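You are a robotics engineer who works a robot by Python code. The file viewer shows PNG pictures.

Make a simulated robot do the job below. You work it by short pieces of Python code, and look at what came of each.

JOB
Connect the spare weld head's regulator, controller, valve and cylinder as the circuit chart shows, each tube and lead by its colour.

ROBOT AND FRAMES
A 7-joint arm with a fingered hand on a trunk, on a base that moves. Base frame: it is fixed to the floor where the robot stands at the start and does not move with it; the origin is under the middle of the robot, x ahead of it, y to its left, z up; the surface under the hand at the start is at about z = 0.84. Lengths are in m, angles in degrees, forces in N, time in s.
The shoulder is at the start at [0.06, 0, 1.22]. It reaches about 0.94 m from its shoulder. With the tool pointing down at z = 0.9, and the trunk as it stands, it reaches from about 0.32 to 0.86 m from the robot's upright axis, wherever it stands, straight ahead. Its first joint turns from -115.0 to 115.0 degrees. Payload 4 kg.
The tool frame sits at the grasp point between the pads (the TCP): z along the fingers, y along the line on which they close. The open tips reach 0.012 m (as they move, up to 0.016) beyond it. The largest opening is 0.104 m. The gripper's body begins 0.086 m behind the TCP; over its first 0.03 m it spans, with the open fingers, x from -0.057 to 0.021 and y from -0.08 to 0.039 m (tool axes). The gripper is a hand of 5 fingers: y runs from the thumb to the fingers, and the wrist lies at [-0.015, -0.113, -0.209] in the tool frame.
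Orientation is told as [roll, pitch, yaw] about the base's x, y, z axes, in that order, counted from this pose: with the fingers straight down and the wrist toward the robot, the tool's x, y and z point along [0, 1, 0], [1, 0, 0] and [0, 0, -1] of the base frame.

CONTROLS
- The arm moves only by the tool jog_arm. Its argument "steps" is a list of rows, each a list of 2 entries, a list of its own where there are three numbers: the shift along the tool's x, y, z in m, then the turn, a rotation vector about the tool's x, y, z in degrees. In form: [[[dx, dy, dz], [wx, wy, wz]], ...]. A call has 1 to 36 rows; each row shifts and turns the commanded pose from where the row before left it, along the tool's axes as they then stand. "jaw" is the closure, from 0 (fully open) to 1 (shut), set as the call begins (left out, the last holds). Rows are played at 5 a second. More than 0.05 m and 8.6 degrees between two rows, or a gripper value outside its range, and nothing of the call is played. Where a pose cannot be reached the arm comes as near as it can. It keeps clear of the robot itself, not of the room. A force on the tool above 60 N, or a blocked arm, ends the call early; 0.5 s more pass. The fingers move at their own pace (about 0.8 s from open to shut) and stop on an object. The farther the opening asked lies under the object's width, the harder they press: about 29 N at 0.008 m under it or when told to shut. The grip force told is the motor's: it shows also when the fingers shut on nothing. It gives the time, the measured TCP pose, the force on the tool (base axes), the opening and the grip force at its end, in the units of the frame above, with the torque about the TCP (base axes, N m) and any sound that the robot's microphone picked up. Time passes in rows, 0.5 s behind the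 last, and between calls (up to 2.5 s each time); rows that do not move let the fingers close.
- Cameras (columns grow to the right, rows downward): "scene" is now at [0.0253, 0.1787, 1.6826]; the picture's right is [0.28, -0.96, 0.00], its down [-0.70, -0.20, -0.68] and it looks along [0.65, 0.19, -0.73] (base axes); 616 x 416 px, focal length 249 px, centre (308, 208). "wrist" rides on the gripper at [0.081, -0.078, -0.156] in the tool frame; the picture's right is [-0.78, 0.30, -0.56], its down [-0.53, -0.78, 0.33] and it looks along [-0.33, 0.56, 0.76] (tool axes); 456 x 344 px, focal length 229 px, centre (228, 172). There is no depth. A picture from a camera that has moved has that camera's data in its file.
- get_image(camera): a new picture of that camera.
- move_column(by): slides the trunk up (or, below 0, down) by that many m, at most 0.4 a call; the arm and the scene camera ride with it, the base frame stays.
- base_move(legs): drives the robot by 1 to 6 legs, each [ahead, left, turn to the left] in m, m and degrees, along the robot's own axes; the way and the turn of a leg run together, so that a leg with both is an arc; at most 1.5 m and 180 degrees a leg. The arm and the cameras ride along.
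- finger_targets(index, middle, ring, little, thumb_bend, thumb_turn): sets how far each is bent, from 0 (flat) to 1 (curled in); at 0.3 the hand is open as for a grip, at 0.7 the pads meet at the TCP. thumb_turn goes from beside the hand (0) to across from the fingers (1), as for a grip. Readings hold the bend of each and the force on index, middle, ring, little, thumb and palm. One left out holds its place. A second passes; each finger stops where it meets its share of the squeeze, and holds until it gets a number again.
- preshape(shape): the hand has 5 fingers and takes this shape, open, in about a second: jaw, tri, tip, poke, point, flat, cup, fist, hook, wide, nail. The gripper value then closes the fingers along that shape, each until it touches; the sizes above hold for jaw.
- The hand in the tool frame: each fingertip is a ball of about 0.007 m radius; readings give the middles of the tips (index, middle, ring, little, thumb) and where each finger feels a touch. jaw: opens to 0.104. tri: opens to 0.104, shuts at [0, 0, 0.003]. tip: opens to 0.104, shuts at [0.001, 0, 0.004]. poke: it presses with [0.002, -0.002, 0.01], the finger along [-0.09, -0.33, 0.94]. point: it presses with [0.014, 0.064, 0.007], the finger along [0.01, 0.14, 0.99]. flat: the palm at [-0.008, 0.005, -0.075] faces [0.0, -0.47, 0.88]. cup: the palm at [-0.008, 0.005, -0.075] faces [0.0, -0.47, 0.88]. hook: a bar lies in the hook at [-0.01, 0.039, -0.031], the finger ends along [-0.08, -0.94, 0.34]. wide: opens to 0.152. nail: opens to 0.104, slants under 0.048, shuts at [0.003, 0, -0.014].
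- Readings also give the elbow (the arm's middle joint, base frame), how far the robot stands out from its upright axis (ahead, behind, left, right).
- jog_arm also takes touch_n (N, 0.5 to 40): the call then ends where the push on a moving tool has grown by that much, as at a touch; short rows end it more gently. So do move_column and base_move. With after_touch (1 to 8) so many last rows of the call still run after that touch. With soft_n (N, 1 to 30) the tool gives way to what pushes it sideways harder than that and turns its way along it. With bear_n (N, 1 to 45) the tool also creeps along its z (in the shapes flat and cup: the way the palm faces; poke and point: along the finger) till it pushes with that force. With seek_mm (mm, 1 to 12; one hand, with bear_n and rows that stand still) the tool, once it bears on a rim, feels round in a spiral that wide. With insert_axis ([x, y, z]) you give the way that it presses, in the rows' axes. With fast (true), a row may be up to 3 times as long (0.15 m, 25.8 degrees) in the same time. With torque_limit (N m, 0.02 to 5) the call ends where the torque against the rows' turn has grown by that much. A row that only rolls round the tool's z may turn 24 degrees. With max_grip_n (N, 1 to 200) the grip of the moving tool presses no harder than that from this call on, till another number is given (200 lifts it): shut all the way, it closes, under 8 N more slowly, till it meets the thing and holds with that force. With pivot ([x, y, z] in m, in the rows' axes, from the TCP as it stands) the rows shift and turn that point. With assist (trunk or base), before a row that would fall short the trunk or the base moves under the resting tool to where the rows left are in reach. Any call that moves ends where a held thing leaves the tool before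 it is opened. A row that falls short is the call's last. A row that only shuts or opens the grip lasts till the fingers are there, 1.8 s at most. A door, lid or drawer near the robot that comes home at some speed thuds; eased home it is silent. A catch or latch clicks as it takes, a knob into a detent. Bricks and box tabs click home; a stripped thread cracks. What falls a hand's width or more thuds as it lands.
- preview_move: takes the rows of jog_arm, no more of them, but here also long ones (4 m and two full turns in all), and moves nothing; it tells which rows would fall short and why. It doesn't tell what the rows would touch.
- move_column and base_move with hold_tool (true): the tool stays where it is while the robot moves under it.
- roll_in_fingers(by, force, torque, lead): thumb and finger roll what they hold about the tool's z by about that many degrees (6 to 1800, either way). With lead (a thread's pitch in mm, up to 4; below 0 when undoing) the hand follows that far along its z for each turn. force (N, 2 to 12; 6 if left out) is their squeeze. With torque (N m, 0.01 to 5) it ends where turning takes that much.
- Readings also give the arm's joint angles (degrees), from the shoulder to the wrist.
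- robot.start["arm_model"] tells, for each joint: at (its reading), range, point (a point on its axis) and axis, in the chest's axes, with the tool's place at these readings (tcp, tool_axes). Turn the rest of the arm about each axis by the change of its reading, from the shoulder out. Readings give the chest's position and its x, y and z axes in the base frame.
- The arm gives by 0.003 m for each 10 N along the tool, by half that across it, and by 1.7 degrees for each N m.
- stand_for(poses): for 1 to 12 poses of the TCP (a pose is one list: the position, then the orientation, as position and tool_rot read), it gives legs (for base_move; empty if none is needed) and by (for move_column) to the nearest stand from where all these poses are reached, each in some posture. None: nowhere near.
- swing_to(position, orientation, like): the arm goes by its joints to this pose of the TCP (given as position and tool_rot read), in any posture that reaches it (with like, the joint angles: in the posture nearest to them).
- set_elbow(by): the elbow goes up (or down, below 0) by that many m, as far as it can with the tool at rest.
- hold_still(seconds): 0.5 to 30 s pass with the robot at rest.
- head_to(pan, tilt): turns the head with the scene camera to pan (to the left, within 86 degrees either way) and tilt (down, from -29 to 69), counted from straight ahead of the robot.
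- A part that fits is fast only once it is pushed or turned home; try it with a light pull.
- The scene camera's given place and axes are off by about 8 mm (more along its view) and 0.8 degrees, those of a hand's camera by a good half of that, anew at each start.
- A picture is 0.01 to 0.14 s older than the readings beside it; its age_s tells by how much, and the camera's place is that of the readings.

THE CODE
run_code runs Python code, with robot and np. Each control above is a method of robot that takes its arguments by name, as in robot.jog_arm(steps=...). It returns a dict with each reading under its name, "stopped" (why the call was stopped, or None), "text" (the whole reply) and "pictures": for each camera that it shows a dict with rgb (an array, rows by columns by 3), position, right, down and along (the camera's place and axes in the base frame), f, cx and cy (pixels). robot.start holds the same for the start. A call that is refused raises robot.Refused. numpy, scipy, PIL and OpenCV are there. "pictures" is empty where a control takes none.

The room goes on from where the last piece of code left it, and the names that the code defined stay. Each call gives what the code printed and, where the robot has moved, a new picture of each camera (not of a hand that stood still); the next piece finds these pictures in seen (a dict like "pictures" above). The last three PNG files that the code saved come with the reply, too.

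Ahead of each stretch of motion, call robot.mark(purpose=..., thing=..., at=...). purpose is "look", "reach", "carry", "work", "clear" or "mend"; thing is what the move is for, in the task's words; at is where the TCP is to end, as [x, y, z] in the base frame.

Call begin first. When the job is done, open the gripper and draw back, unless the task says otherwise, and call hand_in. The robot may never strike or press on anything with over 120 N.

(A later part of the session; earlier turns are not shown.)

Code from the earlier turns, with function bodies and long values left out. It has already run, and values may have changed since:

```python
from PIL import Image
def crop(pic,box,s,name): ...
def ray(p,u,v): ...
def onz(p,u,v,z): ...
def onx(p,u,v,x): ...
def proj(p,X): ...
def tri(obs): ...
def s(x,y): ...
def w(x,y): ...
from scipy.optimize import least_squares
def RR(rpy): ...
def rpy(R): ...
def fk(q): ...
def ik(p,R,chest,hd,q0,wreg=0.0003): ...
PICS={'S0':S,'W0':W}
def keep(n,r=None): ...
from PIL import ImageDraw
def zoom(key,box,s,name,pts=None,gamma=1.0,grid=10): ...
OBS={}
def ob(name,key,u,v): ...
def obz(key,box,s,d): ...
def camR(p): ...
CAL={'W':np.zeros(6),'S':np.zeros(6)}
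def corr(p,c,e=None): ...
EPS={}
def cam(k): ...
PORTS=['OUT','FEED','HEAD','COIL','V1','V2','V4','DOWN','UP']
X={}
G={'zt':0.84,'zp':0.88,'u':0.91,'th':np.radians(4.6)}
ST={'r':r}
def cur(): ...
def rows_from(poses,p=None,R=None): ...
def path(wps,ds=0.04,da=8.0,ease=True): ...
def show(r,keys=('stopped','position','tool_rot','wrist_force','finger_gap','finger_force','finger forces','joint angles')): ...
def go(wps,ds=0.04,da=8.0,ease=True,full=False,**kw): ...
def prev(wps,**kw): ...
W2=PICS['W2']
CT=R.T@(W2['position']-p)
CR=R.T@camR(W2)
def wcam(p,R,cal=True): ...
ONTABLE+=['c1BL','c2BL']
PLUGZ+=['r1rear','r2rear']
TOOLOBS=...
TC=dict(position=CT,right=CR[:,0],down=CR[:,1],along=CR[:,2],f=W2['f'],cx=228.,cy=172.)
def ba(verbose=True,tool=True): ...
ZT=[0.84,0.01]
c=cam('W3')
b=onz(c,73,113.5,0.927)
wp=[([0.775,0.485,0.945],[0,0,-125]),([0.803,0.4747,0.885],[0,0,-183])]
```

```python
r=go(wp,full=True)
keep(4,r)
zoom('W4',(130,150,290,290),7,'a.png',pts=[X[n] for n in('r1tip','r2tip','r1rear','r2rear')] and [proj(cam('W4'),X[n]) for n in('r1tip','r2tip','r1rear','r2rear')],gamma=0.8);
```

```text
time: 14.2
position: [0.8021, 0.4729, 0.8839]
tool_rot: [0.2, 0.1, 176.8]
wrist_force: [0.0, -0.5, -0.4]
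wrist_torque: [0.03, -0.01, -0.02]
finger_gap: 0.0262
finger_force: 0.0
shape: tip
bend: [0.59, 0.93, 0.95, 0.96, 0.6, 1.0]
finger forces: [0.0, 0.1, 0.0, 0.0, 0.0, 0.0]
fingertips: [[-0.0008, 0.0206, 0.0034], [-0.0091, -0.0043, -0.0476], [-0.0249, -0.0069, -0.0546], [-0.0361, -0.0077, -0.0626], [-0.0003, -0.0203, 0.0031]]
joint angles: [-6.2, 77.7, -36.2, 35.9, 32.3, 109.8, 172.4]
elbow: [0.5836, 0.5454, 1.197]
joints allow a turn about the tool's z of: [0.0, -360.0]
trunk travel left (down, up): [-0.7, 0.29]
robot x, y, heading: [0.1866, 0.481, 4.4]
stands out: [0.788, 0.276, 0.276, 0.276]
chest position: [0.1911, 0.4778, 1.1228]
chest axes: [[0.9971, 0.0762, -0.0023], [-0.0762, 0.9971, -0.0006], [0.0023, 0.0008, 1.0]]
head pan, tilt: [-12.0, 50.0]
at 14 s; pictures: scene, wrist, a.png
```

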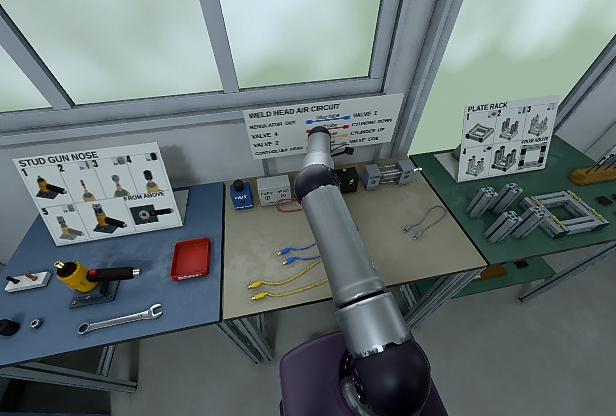

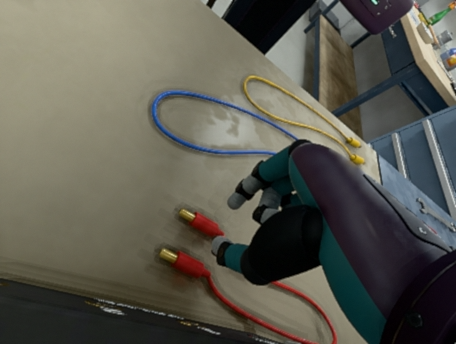

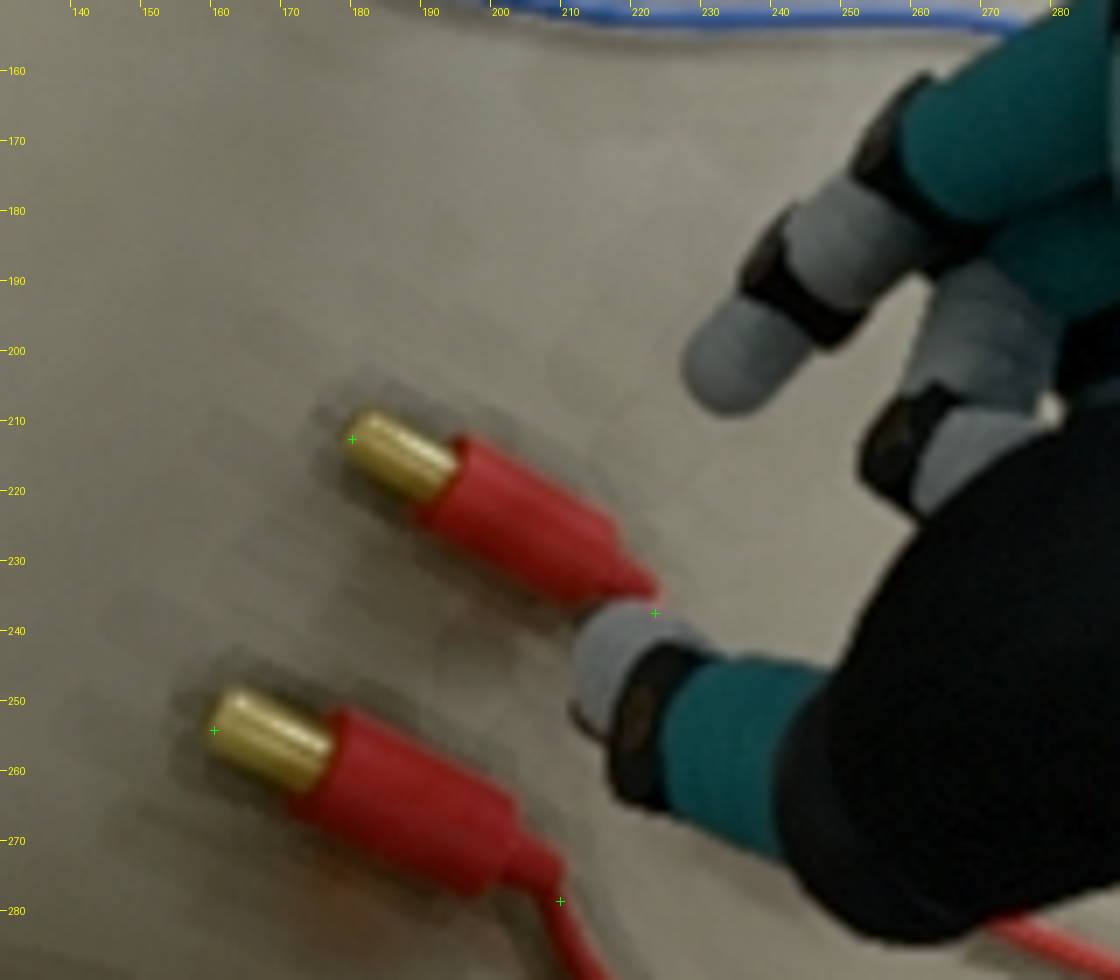

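```python
import cv2
from scipy.optimize import minimize
DIM={'tube':dict(rn=0.004,Ln=0.015,rb=0.007,Lb=0.027,rr=0.0035,Lr=0.008)}
ANG=np.linspace(0,2*np.pi,32,endpoint=False)
def projN(c,P):
    d=P-c['position'];z=d@c['along'];return np.c_[c['cx']+c['f']*(d@c['right'])/z,c['cy']+c['f']*(d@c['down'])/z]
def circ(C,a,r):
    e1=np.cross(a,[0,0,1.]);e1/=np.linalg.norm(e1);e2=np.cross(a,e1)
    return C+r*(np.outer(np.cos(ANG),e1)+np.outer(np.sin(ANG),e2))
def hulls(c,tip,a,D):
    out=[];s0=0
    for r_,L in ((D['rn'],D['Ln']),(D['rb'],D['Lb']),(D['rr'],D['Lr'])):
        P=projN(c,np.r_[circ(tip-a*s0,a,r_),circ(tip-a*(s0+L),a,r_)]);s0+=L
        out.append(cv2.convexHull(P.astype(np.float32))[:,0,:].astype(float))
    return out
def dirv(az,el): 
    az,el=np.radians([az,el]);return np.array([np.cos(az)*np.cos(el),np.sin(az)*np.cos(el),np.sin(el)])
def overlay(pic,c,plugs,box,s,name,gamma=0.8,pts=None):
    im=zoom(pic,box,s,None,gamma=gamma,pts=pts);d=ImageDraw.Draw(im)
    for tip,a,D in plugs:
        for H in hulls(c,np.array(tip),a,D):
            Q=[tuple(x) for x in (H-box[:2])*s];d.line(Q+Q[:1],fill=(0,255,255))
    if name: im.save(name)
    return im
def sdist(H,P):
    # signed distance (approx) to convex polygon, >0 outside
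    E=np.roll(H,-1,0)-H;L=np.linalg.norm(E,axis=1);k=L>1e-6;N=np.c_[E[:,1],-E[:,0]][k]/L[k,None];A=H[k]
    if ((H.mean(0)-A)*N).sum(1).mean()>0:N=-N
    return (P@N.T-(A*N).sum(1)).max(1)
def fitplug(views,x0,make,free,prior=None,pad=5):
    """views: (pic,cam,maskfn). colours of nose/body/background are solved linearly; make(x)->(tip,a,D)"""
    x0=np.array(x0,float);x=x0.copy()
    for it in range(2):
        data=[]
        for pic,c,mk in views:
            Hs=hulls(c,*make(x));A=np.vstack(Hs);lo=np.maximum(np.floor(A.min(0))-pad,0).astype(int);hi=np.minimum(np.ceil(A.max(0))+pad,pic['rgb'].shape[1::-1]).astype(int)
            U,V=np.meshgrid(np.arange(lo[0],hi[0]),np.arange(lo[1],hi[1]));P=np.c_[U.ravel()+.5,V.ravel()+.5]
            k=(np.minimum(sdist(Hs[0],P),sdist(Hs[1],P))<pad)
            if mk is not None:k&=mk(P)
            P=P[k];I=pic['rgb'][(P[:,1]).astype(int),(P[:,0]).astype(int)].astype(float)
            F=np.c_[I[:,0]-I[:,1],I[:,1]-I[:,2]]/(I.sum(1)[:,None]*0.5+90)
            data.append((c,P,F))
        def f(y):
            xx=x.copy();xx[free]=y;res=[]
            for c,P,F in data:
                m=[1/(1+np.exp(np.clip(sdist(H,P)/0.45,-30,30))) for H in hulls(c,*make(xx))]
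                n=m[0];b=np.maximum(m[1],m[2])*(1-n);M=np.c_[n,b,1-n-b]
                co=np.linalg.lstsq(M,F,rcond=None)[0];res.append(((M@co-F)/0.05).ravel())
            if prior is not None: res.append(prior(xx))
            return np.concatenate(res)
        s_=least_squares(f,x[free],diff_step=None,x_scale=np.maximum(np.where(np.abs(x[free])>2,1,0.001),1e-4),loss='soft_l1',max_nfev=40);x[free]=s_.x
    return x,s_.cost
def mk_full(x): return x[:3],dirv(x[3],x[4]),dict(rn=x[5],Ln=x[6],rb=x[7],Lb=x[8],rr=0.0035,Lr=0.008)
res={}
for n in('r1','r2'):
    x,cst=fitplug([(PICS[k],cam(k),None) for k in('W3','W4')],[*X[n+'tip'],-93,0,0.004,0.015,0.007,0.027],mk_full,[0,1,2,3,5,6,7,8]);print(n,x,cst);res[n]=x
overlay(PICS['W4'],cam('W4'),[mk_full(x) for x in res.values()],(150,195,240,285),10,'a.png');
overlay(PICS['W3'],cam('W3'),[mk_full(x) for x in res.values()],(130,135,200,200),10,'b.png');
```

```text
r1 [  0.8382   0.439    0.8524 -93.2888   0.       0.0038   0.0124   0.0065   0.0277] 1107.1427824479229
r2 [  0.8001   0.4413   0.8515 -93.7031   0.       0.004    0.0122   0.0066   0.0263] 821.4063514629875
at 14 s; pictures: a.png, b.png
```

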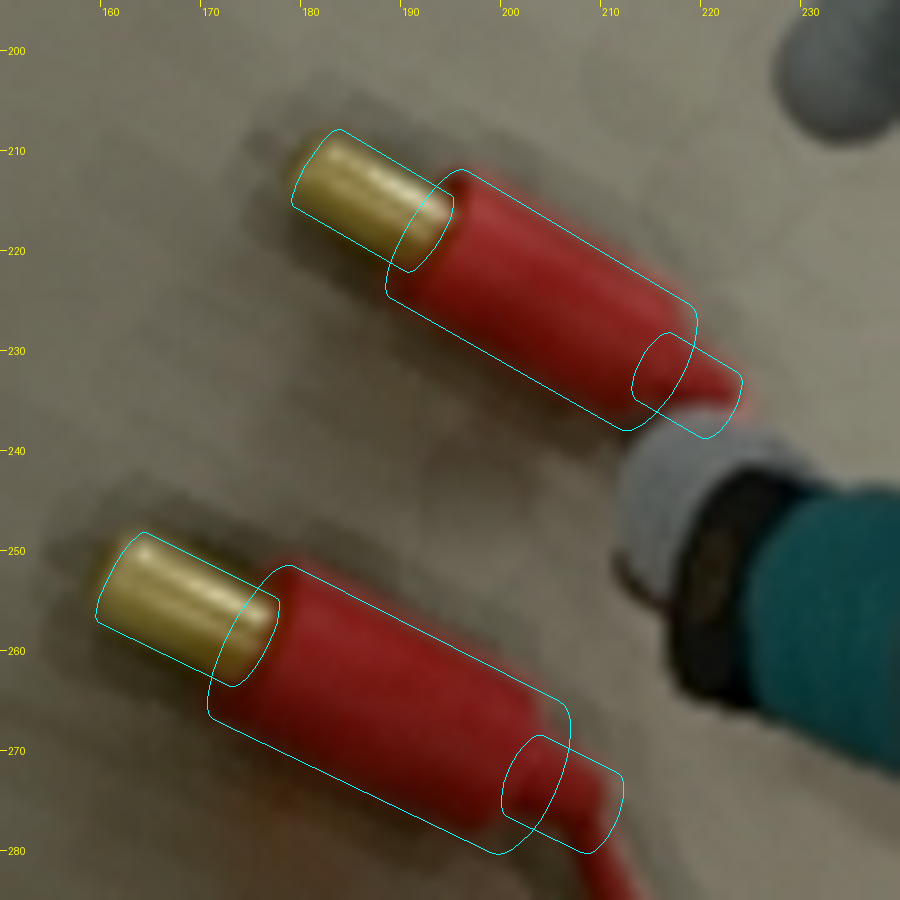

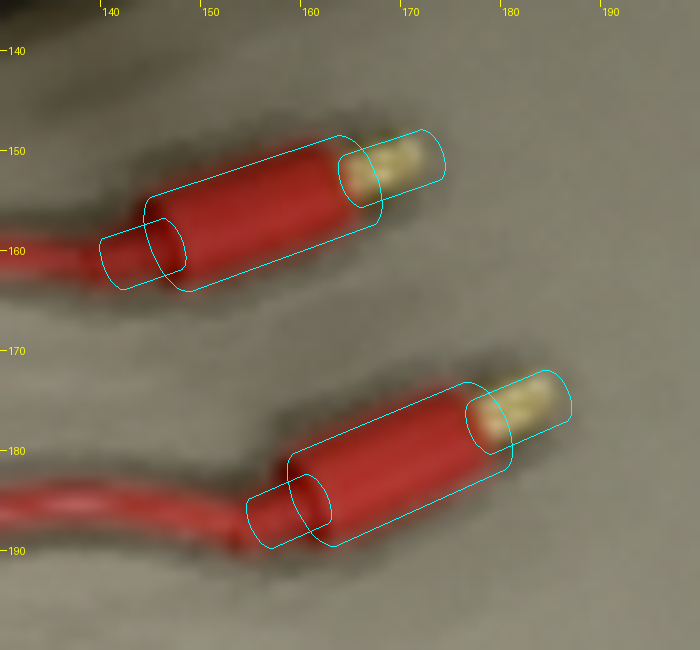

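```python
DIM['tube']=dict(rn=0.0038,Ln=0.013,rb=0.0065,Lb=0.026,rr=0.0033,Lr=0.008)
rows=[[[0,0,0.008],[0,0,0]]]*3+[[[0,0,0.002],[0,0,0]]]*6
r=robot.jog_arm(steps=rows,touch_n=3);ST['r']=r;print(r['text'])
keep(5,r)
zoom('W5',(160,170,280,280),9,'a.png',gamma=0.8);
```

```text
time: 17.0
position: [0.801, 0.4731, 0.8521]
tool_rot: [0.2, 0.1, 176.9]
wrist_force: [-0.1, 1.2, -0.1]
wrist_torque: [0.0, 0.01, -0.03]
finger_gap: 0.0269
finger_force: 0.1
shape: tip
bend: [0.6, 0.93, 0.95, 0.96, 0.6, 1.0]
finger forces: [0.4, 0.1, 0.0, 0.0, 0.0, 0.0]
fingertips: [[-0.0008, 0.0206, 0.0034], [-0.0091, -0.0043, -0.0476], [-0.0249, -0.0069, -0.0546], [-0.0361, -0.0077, -0.0626], [-0.0003, -0.0203, 0.0031]]
touch: [[0.0033, 0.0223, 0.0127], -, -, -, -]
joint angles: [-6.1, 80.7, -37.1, 35.1, 33.9, 107.9, 172.2]
elbow: [0.5855, 0.5446, 1.1763]
joints allow a turn about the tool's z of: [0.0, -200.0]
trunk travel left (down, up): [-0.701, 0.289]
robot x, y, heading: [0.1866, 0.481, 4.4]
stands out: [0.787, 0.276, 0.276, 0.276]
chest position: [0.1895, 0.4773, 1.1201]
chest axes: [[0.9971, 0.0762, -0.0023], [-0.0762, 0.9971, -0.0007], [0.0023, 0.0008, 1.0]]
head pan, tilt: [-11.9, 50.0]
stopped in row 9: the force on the tool changed by as much as was asked; the commanded pose now lies on the row's line, as far along as the tool got
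at 17 s; pictures: scene, wrist, a.png
```

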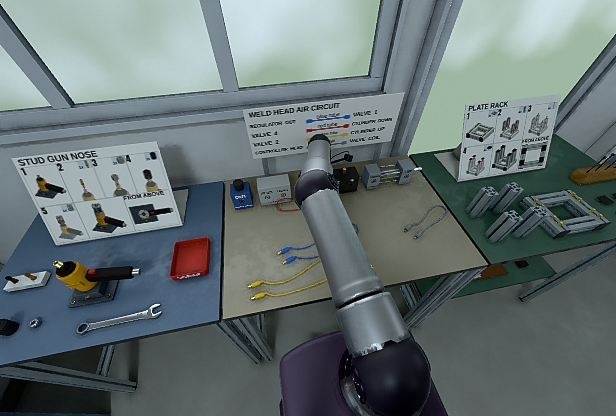

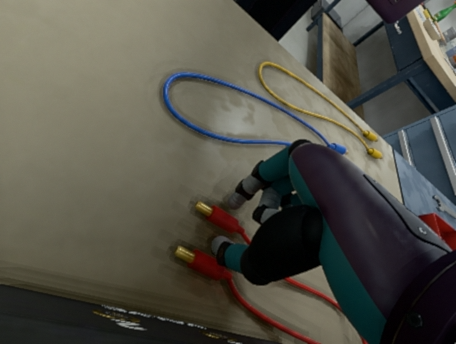

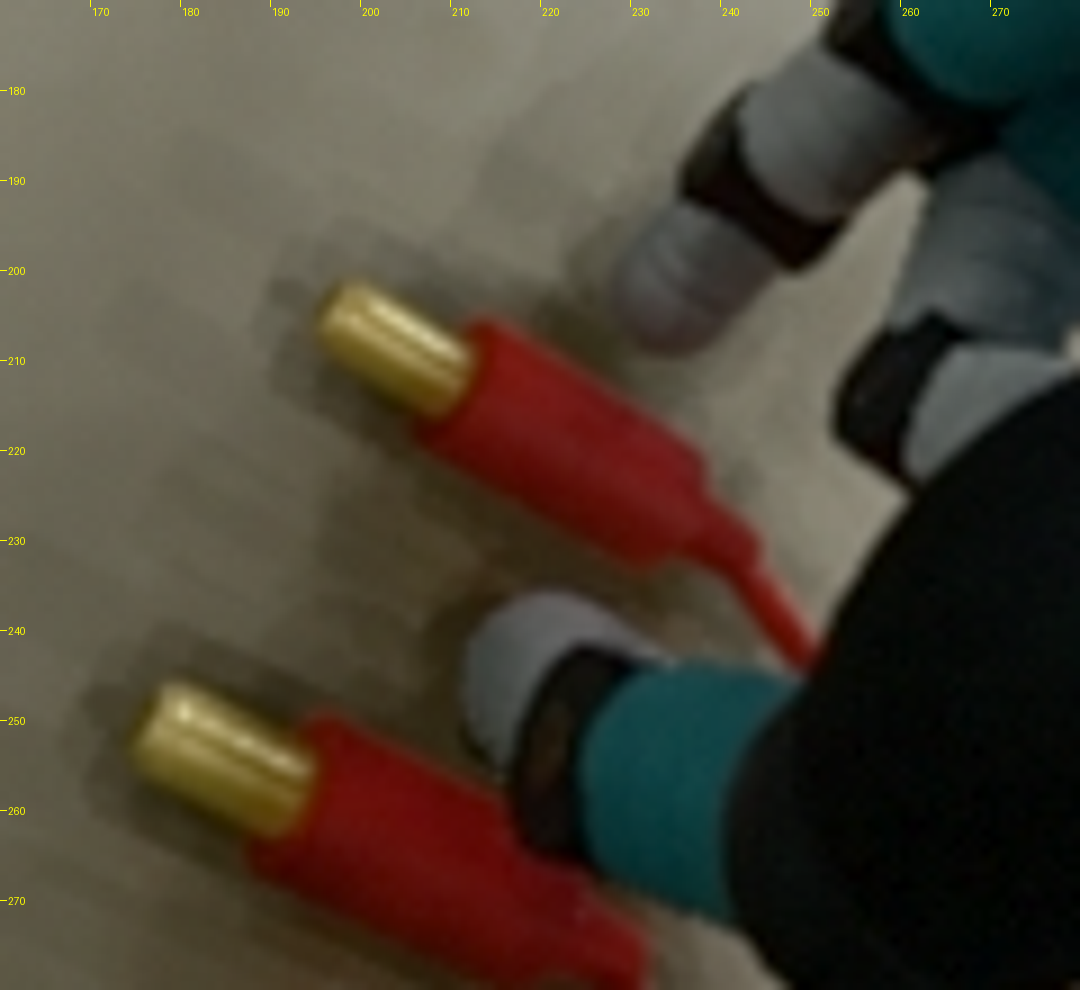

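```python
Z=[[0,0,0],[0,0,0]]
r=robot.jog_arm(steps=[Z]*2,jaw=1.0,max_grip_n=15);ST['r']=r;print(r['text'])
keep(6,r)
zoom('W6',(160,170,280,280),9,'a.png',gamma=0.8);
```

```text
time: 18.9
position: [0.8011, 0.4729, 0.8525]
tool_rot: [0.2, 0.1, 176.9]
wrist_force: [0.8, -0.1, 1.9]
mean force: [-0.11, 0.33, 0.85]
wrist_torque: [0.04, 0.01, -0.01]
finger_gap: 0.0069
finger_force: 15.4
shape: tip
bend: [0.67, 0.98, 1.0, 1.0, 0.66, 1.0]
finger forces: [15.1, 0.1, 0.1, 0.1, 15.9, 0.0]
fingertips: [[0.0012, 0.0099, 0.0046], [-0.0084, -0.0032, -0.0555], [-0.0243, -0.007, -0.0629], [-0.0355, -0.0081, -0.0679], [-0.0032, -0.0118, 0.0027]]
touch: [[0.0001, 0.0058, 0.0048], -, -, -, [-0.0015, -0.0075, 0.0036]]
joint angles: [-6.1, 80.6, -37.1, 35.2, 33.9, 107.8, 172.2]
elbow: [0.587, 0.5457, 1.1742]
joints allow a turn about the tool's z of: [0.0, -200.0]
trunk travel left (down, up): [-0.701, 0.289]
robot x, y, heading: [0.1866, 0.481, 4.4]
stands out: [0.787, 0.276, 0.276, 0.276]
chest position: [0.1895, 0.4772, 1.1202]
chest axes: [[0.9971, 0.0761, -0.0023], [-0.0761, 0.9971, -0.0006], [0.0023, 0.0008, 1.0]]
head pan, tilt: [-12.0, 50.0]
at 19 s; pictures: scene, wrist, a.png
```

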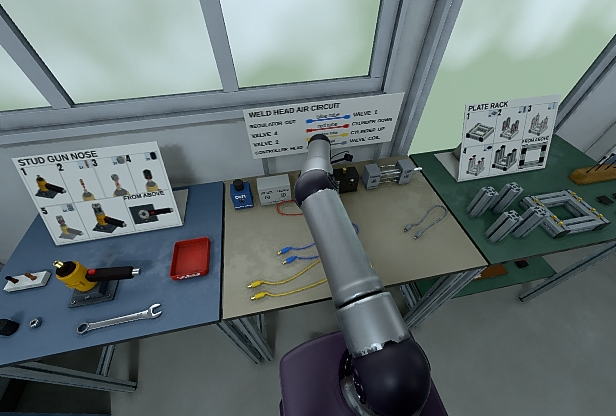

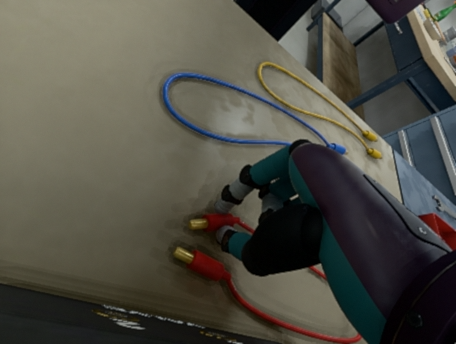

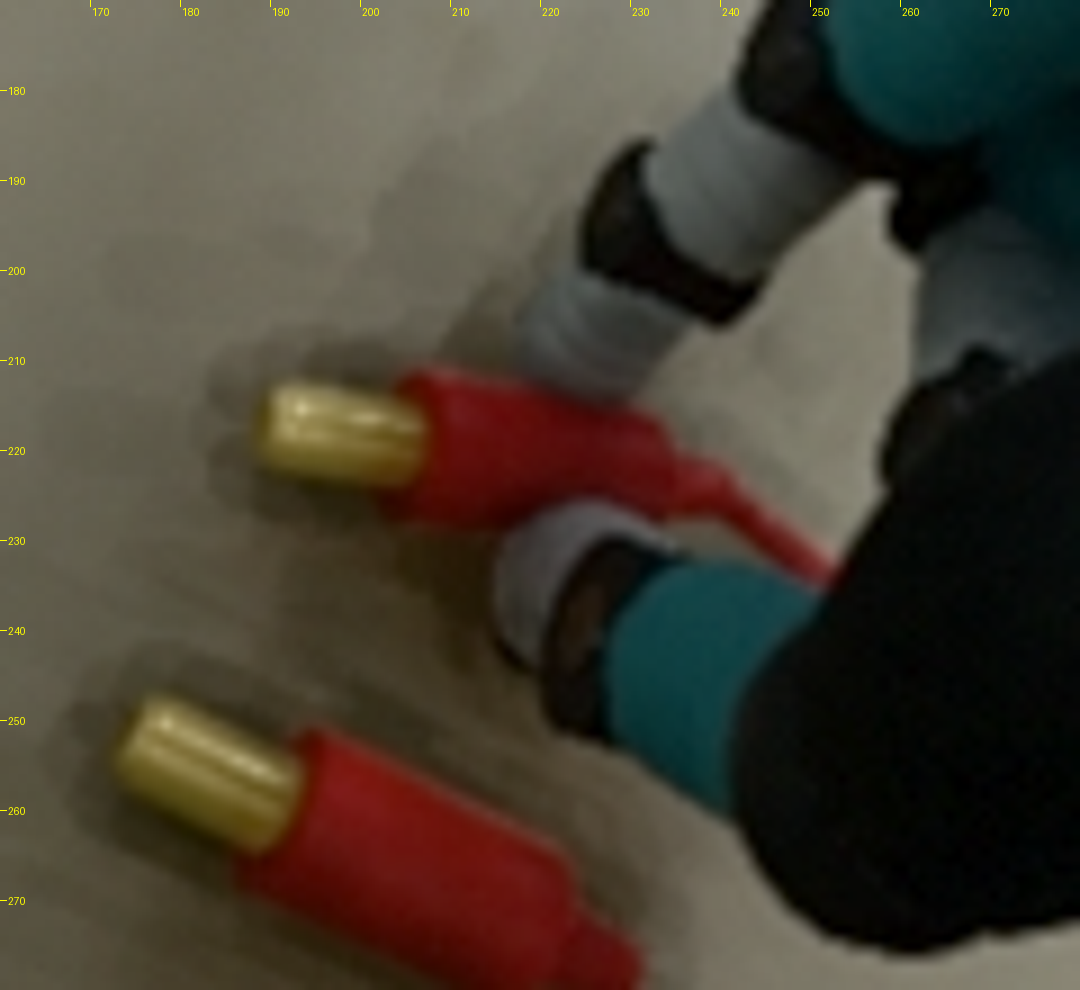

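```python
ob('r1tip','W4',*proj(cam('W4'),res['r1'][:3]));ob('r2tip','W4',*proj(cam('W4'),res['r2'][:3]))
for n in('r1','r2'):
    ob(n+'tip','W3',*proj(cam('W3'),res[n][:3]))
    OBS.pop(n+'rear',None)
ZT=[0.841,0.001]
ba(['r1tip','r2tip','V4','DOWN','V2','V1','UP'])
DT=DIM['tube']
def mk(D): return lambda x:(x[:3],dirv(x[3],x[4]),D)
def tcam(): return corr(TC,CAL['W'])
def nothumb(P): return np.hypot(P[:,0]-228,P[:,1]-238)>13
for k,x0 in(('W5',[0.80,0.4413,G['zt']+0.0065,-93,0]),('W6',[0.811,0.442,G['zt']+0.0065,-75,0])):
    x,cst=fitplug([(PICS[k],cam(k),nothumb)],x0,mk(DT),[0,1,3]);print(k,x,cst)
overlay(PICS['W6'],cam('W6'),[mk(DT)(x)],(170,190,270,270),10,'a.png');
p,R=cur();print('in tool',R.T@(x[:3]-p),R.T@dirv(x[3],x[4]))
```

```text
cost 40.2 W [-3.281  -6.236  -4.2107] [ 0.2053 -0.1637 -0.4975] sd [0.7816 0.9974 1.2275] S [ 1.5033 -1.381   5.6024] [ 0.5191 -0.3911  0.3126]
[0.8419 0.8852 0.9102 0.0697] 3.995022372527827 sd [0.001  0.0011 0.0018 0.0035] tool [array([ 1.2, -0.4]), array([ 0.5, -0.6]), array([ 0.4, -0.7])]
V1 [0.8799 0.4662 0.885 ] [0.9 0.9 1.2] W1[0.9 0.3] S1[-0.3  0. ] W0[-0.  -0.1] S0[ 0.5 -0.2] W3[-0.2  0.2]
V2 [0.8835 0.4112 0.8857] [0.9 1.  1.3] S1[-0.5  0.1] W0[0.  0.3] S0[ 0.1 -0.3] W3[-0.  -0.1]
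V4 [0.8877 0.3558 0.8857] [1.  1.1 1.3] S1[ 0.2 -0.1] W0[-0.1  0.6] S0[-0.5 -0.2] W3[-0.1 -0.1]
DOWN [0.8934 0.2612 0.8848] [1.3 1.2 1.3] S1[-0.2  0.2] W0[-0.1 -0. ] W3[ 0.2 -0.4]
r1tip [0.8384 0.439  0.85  ] [0.7 0.7 1.1] S1[0.1 0.3] W0[-0.2  0.1] S0[ 0.1 -0.1] W3[-0.3  0. ] W4[-0.1  0. ]
r2tip [0.8001 0.4412 0.8495] [0.7 0.7 1.1] S1[0.  0.2] W0[-0.4  0.2] S0[ 0.1 -0.2] W3[-0.1 -0.1] W4[-0.1  0. ]
UP [0.9037 0.1209 0.8854] [1.7 1.7 1.4] W0[0.1 0. ] W3[-0.1  0. ]
W5 [  0.7993   0.4401   0.8484 -93.257    0.    ] 354.8991872535592
W6 [  0.8121   0.4397   0.8484 -74.8533   0.    ] 596.8609248121741
in tool [ 0.0325 -0.0127  0.0042] [ 0.9497 -0.3131  0.0039]
at 19 s; pictures: a.png
```

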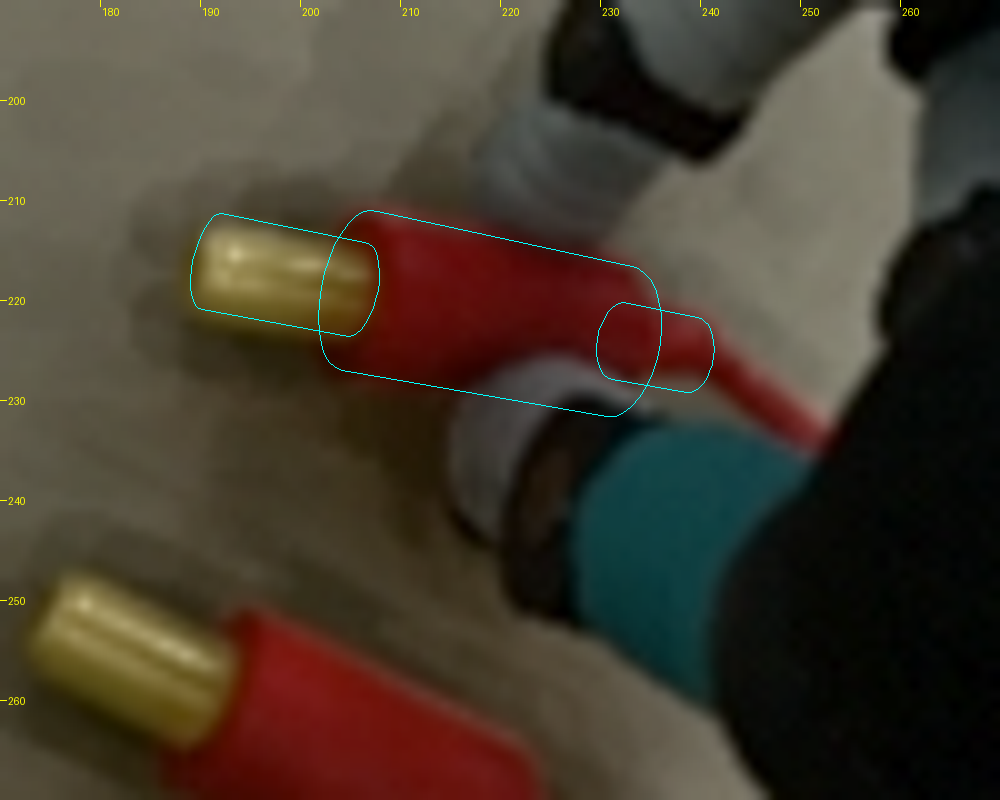

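```python
robot.mark(purpose="carry",thing="red tube's first plug to cylinder DOWN",at=[0.85,0.26,0.889])
r=go([([0.801,0.473,0.875],[0,0,-183]),([0.775,0.455,0.94],[0,0,-160]),([0.72,0.40,1.0],[0,0,-115])],ds=0.03,full=True)
keep(7,r)
overlay(PICS['W7'],tcam(),[(np.array([0.0325,-0.0127,0.0042]),np.array([0.9497,-0.3131,0.0039]),DT)],(170,190,270,270),10,'a.png');
```

```text
time: 22.4
position: [0.7202, 0.3998, 1.0003]
tool_rot: [-0.4, 0.0, -114.8]
wrist_force: [-0.4, -0.4, -0.6]
wrist_torque: [0.02, -0.05, -0.02]
finger_gap: 0.0083
finger_force: 15.2
shape: tip
bend: [0.67, 1.0, 1.0, 1.0, 0.66, 1.0]
finger forces: [12.5, 0.1, 0.1, 0.1, 13.1, 0.0]
fingertips: [[0.0024, 0.0105, 0.0046], [-0.0082, -0.0015, -0.0592], [-0.0256, -0.0034, -0.0663], [-0.037, -0.0058, -0.0709], [0.0035, -0.0119, 0.0033]]
touch: [[0.0033, 0.0064, 0.0054], -, -, -, [0.003, -0.0066, 0.0042]]
joint angles: [-27.5, 45.1, -44.7, 85.3, -5.0, 72.5, 110.2]
elbow: [0.46, 0.6142, 1.3654]
joints allow a turn about the tool's z of: [90.0, -310.0]
trunk travel left (down, up): [-0.701, 0.289]
robot x, y, heading: [0.1866, 0.481, 4.4]
stands out: [0.619, 0.276, 0.276, 0.276]
chest position: [0.19, 0.4776, 1.119]
chest axes: [[0.9971, 0.0762, -0.0016], [-0.0762, 0.9971, -0.0008], [0.0015, 0.001, 1.0]]
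head pan, tilt: [-12.0, 50.0]
at 23 s; pictures: scene, wrist, a.png
```

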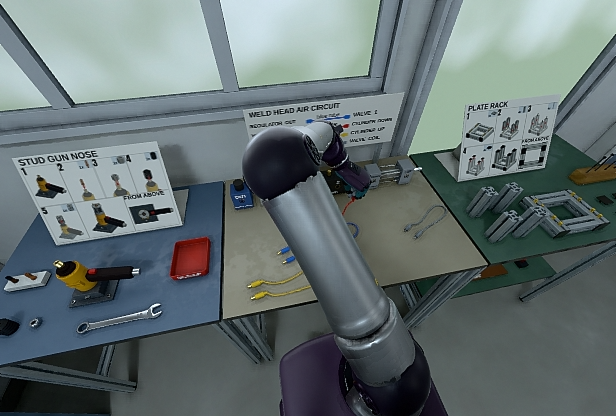

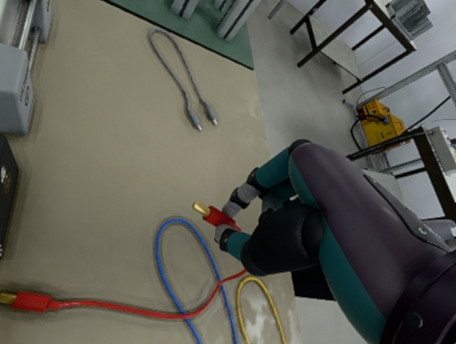

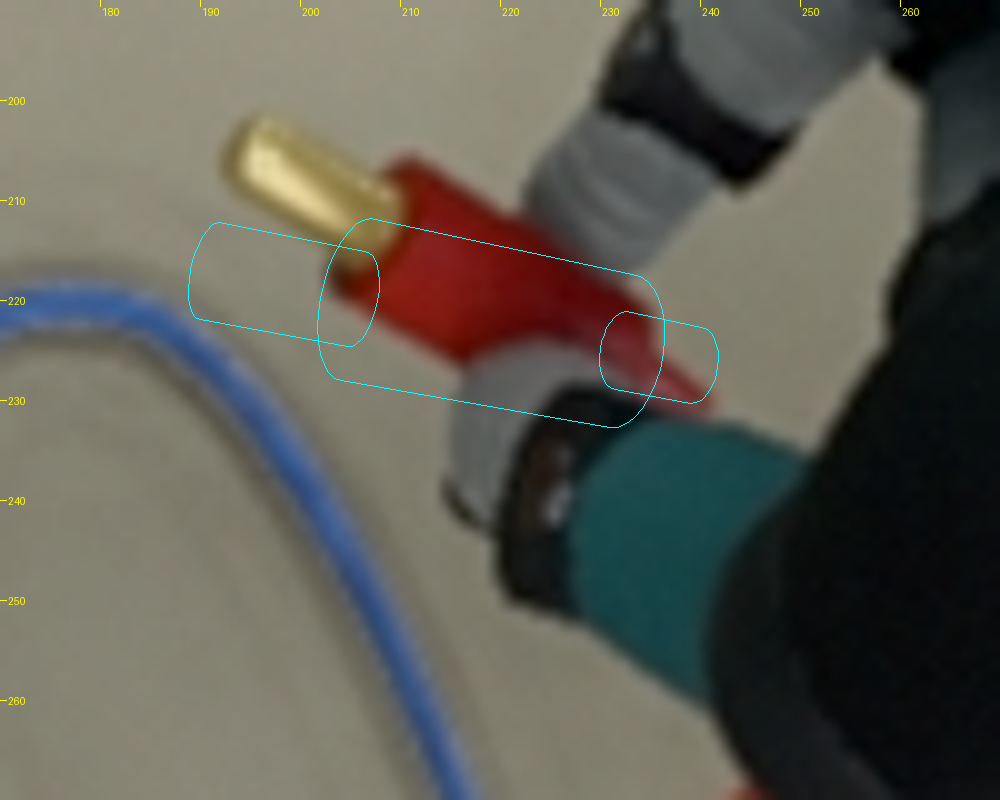

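```python
def toolcamW(): 
    # camera in a frame with tool x, -tool y, -tool z (so that z is up and az/el read as usual)
    c=tcam();Fm=np.diag([1,-1,-1.]);q=dict(c)
    for k in('position','right','down','along'): q[k]=Fm@c[k]
    return q
FM=np.diag([1,-1,-1.])
def inhand(key,r,D,x0=None,mask=None,name='a.png',sy=0.0007,saz=4.0):
    c=toolcamW();ft=np.array(r['fingertips']);mid=FM@(ft[0]+ft[4])/2
    d=FM@(ft[4]-ft[0]);azp=np.degrees(np.arctan2(-d[0],d[1]))
    tp=proj(c,FM@ft[4]);
    def mk_(P): return (np.hypot(P[:,0]-tp[0]-1,P[:,1]-tp[1]-1)>11.5)&~((P[:,0]>tp[0])&(P[:,1]>tp[1]-7))
    def make(x): a=dirv(x[3],x[4]);return x[:3],a,D
    def prior(x):
        a=dirv(x[3],x[4]);e=mid+[0,0,-0.0008]-x[:3];e=e-(e@a)*a
        return np.r_[e/sy*4,(x[3]-azp)/saz*4]
    best=None
    for el in((-15,0,20) if x0 is None else (0,)):
        xs=np.r_[mid+0.031*dirv(azp,el),azp,el] if x0 is None else x0
        x,cst=fitplug([(PICS[key],c,mask or mk_)],xs,make,[0,1,2,3,4],prior)
        print('  ',x,round(cst,1))
        if best is None or cst<best[1]:best=(x,cst)
    x=best[0];a=dirv(x[3],x[4])
    print('mid',mid,'az pinch',round(azp,1),'tip ahead of pinch',round((x[:3]-mid)@a,4))
    overlay(PICS[key],c,[make(x)],(175,175,265,255),10,name)
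    return x
xh=inhand('W7',r,DT)
c=cam('W7')
for uv in((0,297),(17,300),(48,303),(57,304),(120,307),(185,316)): print(uv,onz(c,*uv,G['zt']+0.0065))
zoom('W7',(0,260,130,344),8,'b.png',gamma=0.8);
zoom('S7',(300,140,440,260),8,'c.png',gamma=0.7);
```

```text
[ 0.031  -0.0005 -0.0119 -2.5469 -8.8291] 504.4
   [ 0.0333  0.0025 -0.005   0.983   0.034 ] 454.4
   [ 0.0325  0.0038  0.004   5.2428 24.8469] 982.4
mid [ 0.0029  0.0007 -0.004 ] az pinch -2.8 tip ahead of pinch 0.0303
(0, 297) [0.8735 0.451  0.8484]
(17, 300) [0.861  0.4549 0.8484]
(48, 303) [0.8369 0.4602 0.8484]
(57, 304) [0.8293 0.462  0.8484]
(120, 307) [0.7701 0.4721 0.8484]
(185, 316) [0.6913 0.4921 0.8484]
at 23 s; pictures: a.png, b.png, c.png
```

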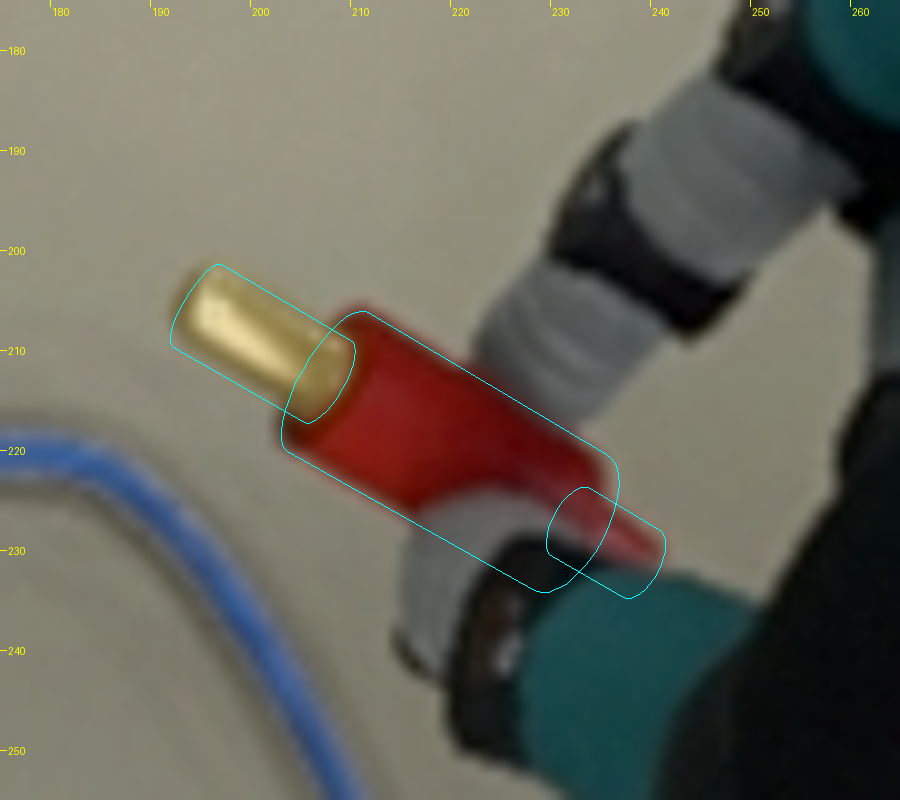

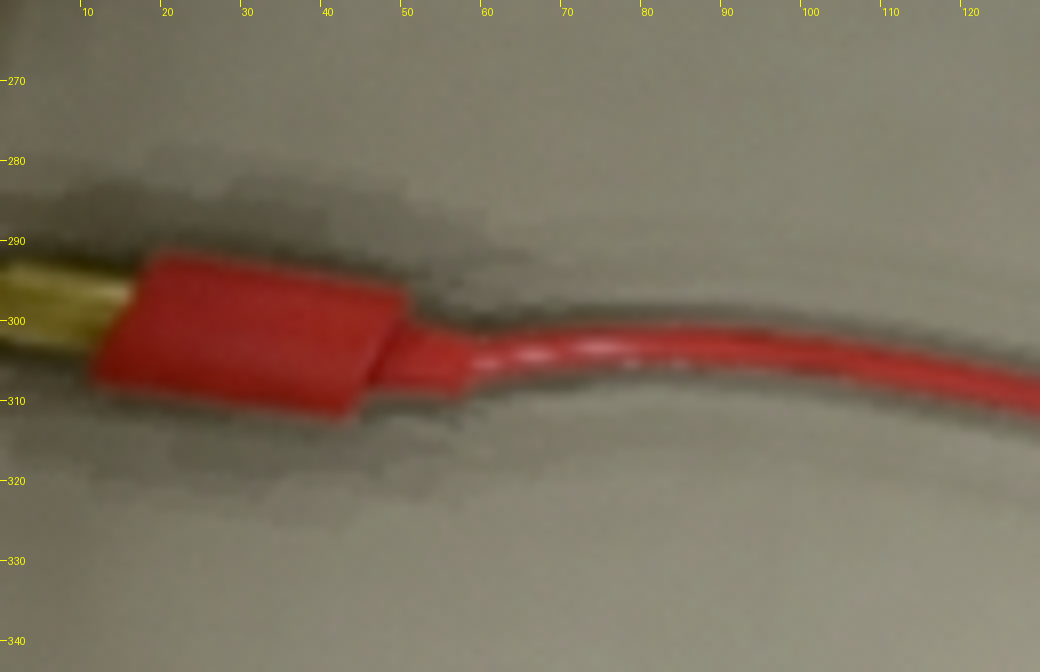

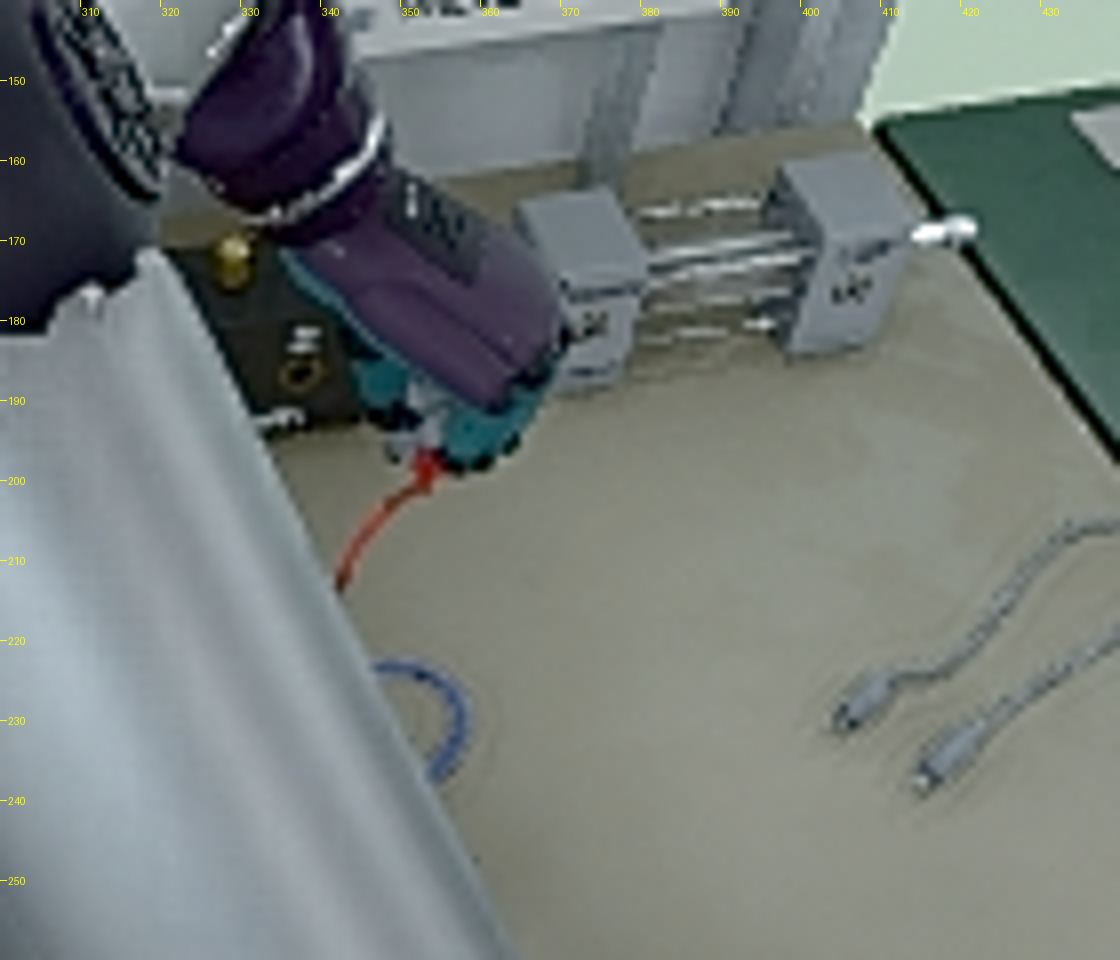

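```python
def fitplug(views,x0,make,free,prior=None,pad=4,iters=2):
    x=np.array(x0,float);free=list(free)
    sc=np.array([1. if i in(3,4) else 0.001 for i in free])
    for it in range(iters):
        data=[]
        for pic,c,mk_ in views:
            Hs=hulls(c,*make(x));A=np.vstack(Hs);lo=np.maximum(np.floor(A.min(0))-pad,0).astype(int);hi=np.minimum(np.ceil(A.max(0))+pad,pic['rgb'].shape[1::-1]).astype(int)
            U,V=np.meshgrid(np.arange(lo[0],hi[0]),np.arange(lo[1],hi[1]));P=np.c_[U.ravel()+.5,V.ravel()+.5]
            k=(np.minimum(sdist(Hs[0],P),sdist(Hs[1],P))<pad)
            if mk_ is not None:k&=mk_(P)
            P=P[k];I=pic['rgb'][(P[:,1]).astype(int),(P[:,0]).astype(int)].astype(float)
            F=np.c_[I[:,0]-I[:,1],I[:,1]-I[:,2]]/(I.sum(1)[:,None]*0.5+60)
            data.append((c,P,F))
        xb=x.copy()
        def f(y):
            xx=xb.copy();xx[free]+=y*sc;res=[]
            for c,P,F in data:
                m=[1/(1+np.exp(np.clip(sdist(H,P)/0.5,-30,30))) for H in hulls(c,*make(xx))]
                n=m[0];b=np.maximum(m[1],m[2])*(1-n);M=np.c_[n,b,1-n-b]
                co=np.linalg.lstsq(M,F,rcond=None)[0];res.append(((M@co-F)/0.05).ravel())
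            if prior is not None: res.append(prior(xx))
            return np.concatenate(res)
        def J(y):
            return np.array([(f(y+e*0.05)-f(y-e*0.05))/0.1 for e in np.eye(len(y))]).T
        s_=least_squares(f,np.zeros(len(free)),jac=J,loss='soft_l1',max_nfev=30);x[free]+=s_.x*sc
    return x,s_.cost/len(s_.fun)*1000
def hulls(c,tip,a,D):
    from scipy.spatial import ConvexHull
    out=[];s0=0
    for r_,L in ((D['rn'],D['Ln']),(D['rb'],D['Lb']),(D['rr'],D['Lr'])):
        P=projN(c,np.r_[circ(tip-a*s0,a,r_),circ(tip-a*(s0+L),a,r_)]);s0+=L
        out.append(P[ConvexHull(P).vertices])
    return out
def mk_full(x): return x[:3],dirv(x[3],x[4]),dict(rn=x[5],Ln=x[6],rb=x[7],Lb=x[8],rr=0.003,Lr=0.008)
x5,cst=fitplug([(PICS['W5'],cam('W5'),None)],[0.7993,0.4401,G['zt']+0.0065,-93.3,0,0.0038,0.013,0.0065,0.026],mk_full,[0,1,3,5,6,7,8]);print(x5,cst)
DT=mk_full(x5)[2]
ims=[overlay(PICS['W5'],cam('W5'),[mk_full(x5)],(185,190,255,245),8,None)]
def profile(key,r,D,els=(-10,-5,0,5,10,15,20),base=0):
    c=toolcamW();ft=np.array(r['fingertips']);mid=FM@(ft[0]+ft[4])/2;tp=proj(c,FM@ft[4])
    def mk_(P): return (np.hypot(P[:,0]-tp[0]-1,P[:,1]-tp[1]-1)>11.5)&~((P[:,0]>tp[0])&(P[:,1]>tp[1]-7))
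    out=[]
    for el in els:
        def prior(x):
            a=dirv(x[3],x[4]);e=mid+[0,0,-0.0008]-x[:3];e=e-(e@a)*a
            return e/0.0002
        x,cst=fitplug([(PICS[key],c,mk_)],np.r_[mid+0.031*dirv(0,el+base),0,el+base],mk(D),[0,1,2,3],prior);print(x,round(cst,1));out.append((cst,x))
    return out
o=profile('W7',r,DT)
for i in (2,4): ims.append(overlay(PICS['W7'],toolcamW(),[mk(DT)(o[i][1])],(185,190,255,245),8,None))
def sheet(ims,name,cols=2):
    w_=max(i.width for i in ims);h_=max(i.height for i in ims);n=len(ims)
    S_=Image.new('RGB',(w_*min(cols,n),h_*((n+cols-1)//cols)))
    for k,i in enumerate(ims):S_.paste(i,((k%cols)*w_,(k//cols)*h_))
    S_.save(name)
sheet(ims,'a.png')
```

```text
[  0.7994   0.4402   0.8484 -93.0225   0.       0.0039   0.013    0.0066   0.0253] 233.3306667943223
[  0.0286  -0.0037  -0.017   -5.7152 -10.    ] 313.6
[ 0.0291 -0.0028 -0.0152 -3.2027 -5.    ] 277.4
[ 0.0296 -0.0019 -0.0132 -0.7619  0.    ] 255.2
[ 0.0309 -0.     -0.009   1.4888  5.    ] 270.1
[ 0.0319  0.0017 -0.0051  3.8311 10.    ] 318.7
[ 0.0322  0.0028 -0.0028  6.5373 15.    ] 382.4
[ 0.032   0.0036 -0.0014  9.5045 20.    ] 459.9
at 23 s; pictures: a.png
```

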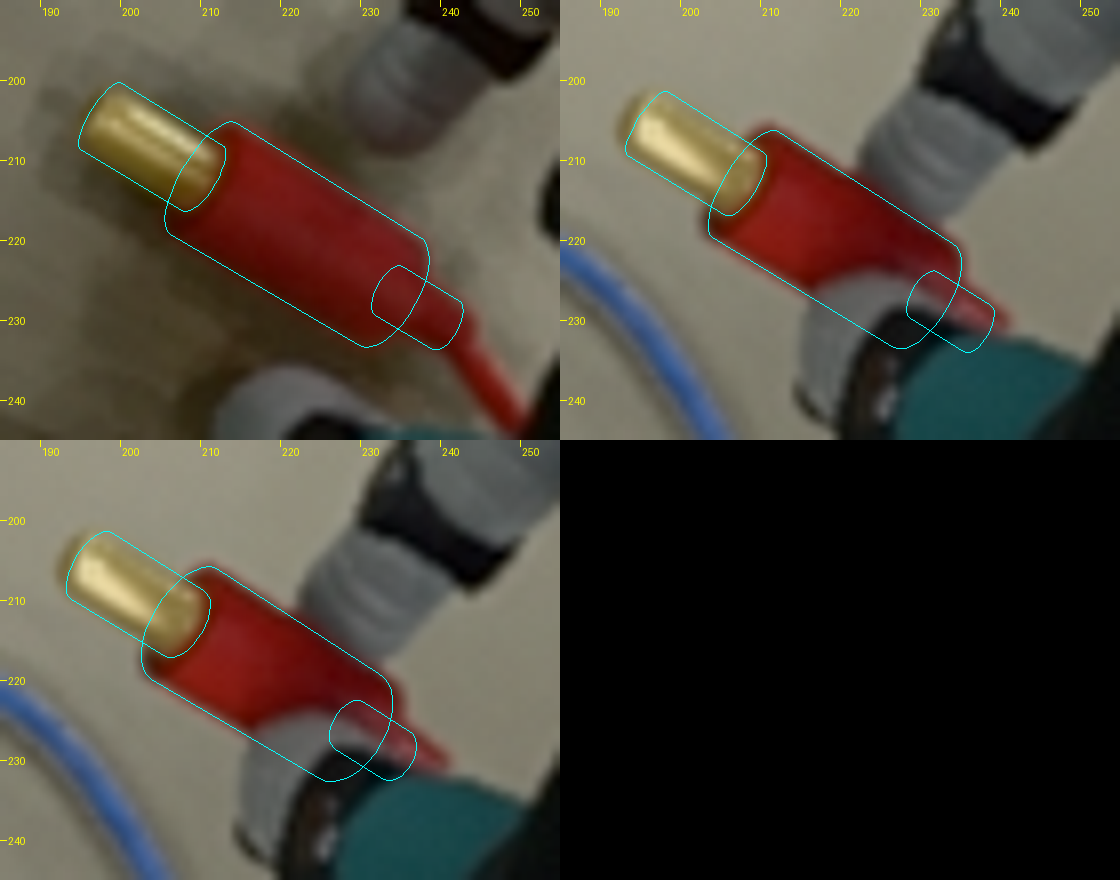

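```python
r=go([([0.72,0.32,0.945],[0,0,-95]),([0.745,0.256,0.90],[0,0,-87])],ds=0.035,full=True)
keep(8,r)
c=cam('W8')
zoom('W8',(0,0,200,220),5,'a.png',gamma=0.7,pts=[proj(c,X[n]) for n in('V2','V4','DOWN','UP','c1BL','c2BL','valBR','c1TL','valTR')]);
overlay(PICS['W8'],toolcamW(),[mk(DT)(xh)],(175,175,265,255),10,'b.png');
```

```text
time: 25.0
position: [0.7456, 0.2551, 0.9006]
tool_rot: [0.3, 0.1, -87.1]
wrist_force: [-0.8, 0.7, -1.3]
wrist_torque: [0.01, 0.02, 0.0]
finger_gap: 0.0087
finger_force: 14.6
shape: tip
bend: [0.68, 1.0, 1.0, 1.0, 0.66, 1.0]
finger forces: [11.9, 0.0, 0.0, 0.0, 12.8, 0.1]
fingertips: [[0.0024, 0.0105, 0.0046], [-0.0082, -0.0015, -0.0592], [-0.0256, -0.0034, -0.0663], [-0.037, -0.0058, -0.0709], [0.0019, -0.0118, 0.0017]]
touch: [[0.0021, 0.0064, 0.0053], -, -, -, [0.0024, -0.0069, 0.0035]]
joint angles: [-8.5, 52.2, -38.4, 91.5, -11.3, 33.9, 85.8]
elbow: [0.518, 0.5421, 1.3295]
joints allow a turn about the tool's z of: [120.0, -250.0]
trunk travel left (down, up): [-0.701, 0.289]
robot x, y, heading: [0.1866, 0.481, 4.4]
stands out: [0.577, 0.276, 0.276, 0.306]
chest position: [0.1903, 0.4771, 1.119]
chest axes: [[0.9971, 0.0761, -0.0018], [-0.0761, 0.9971, -0.0003], [0.0018, 0.0005, 1.0]]
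head pan, tilt: [-11.9, 50.0]
at 25 s; pictures: scene, wrist, a.png, b.png
```

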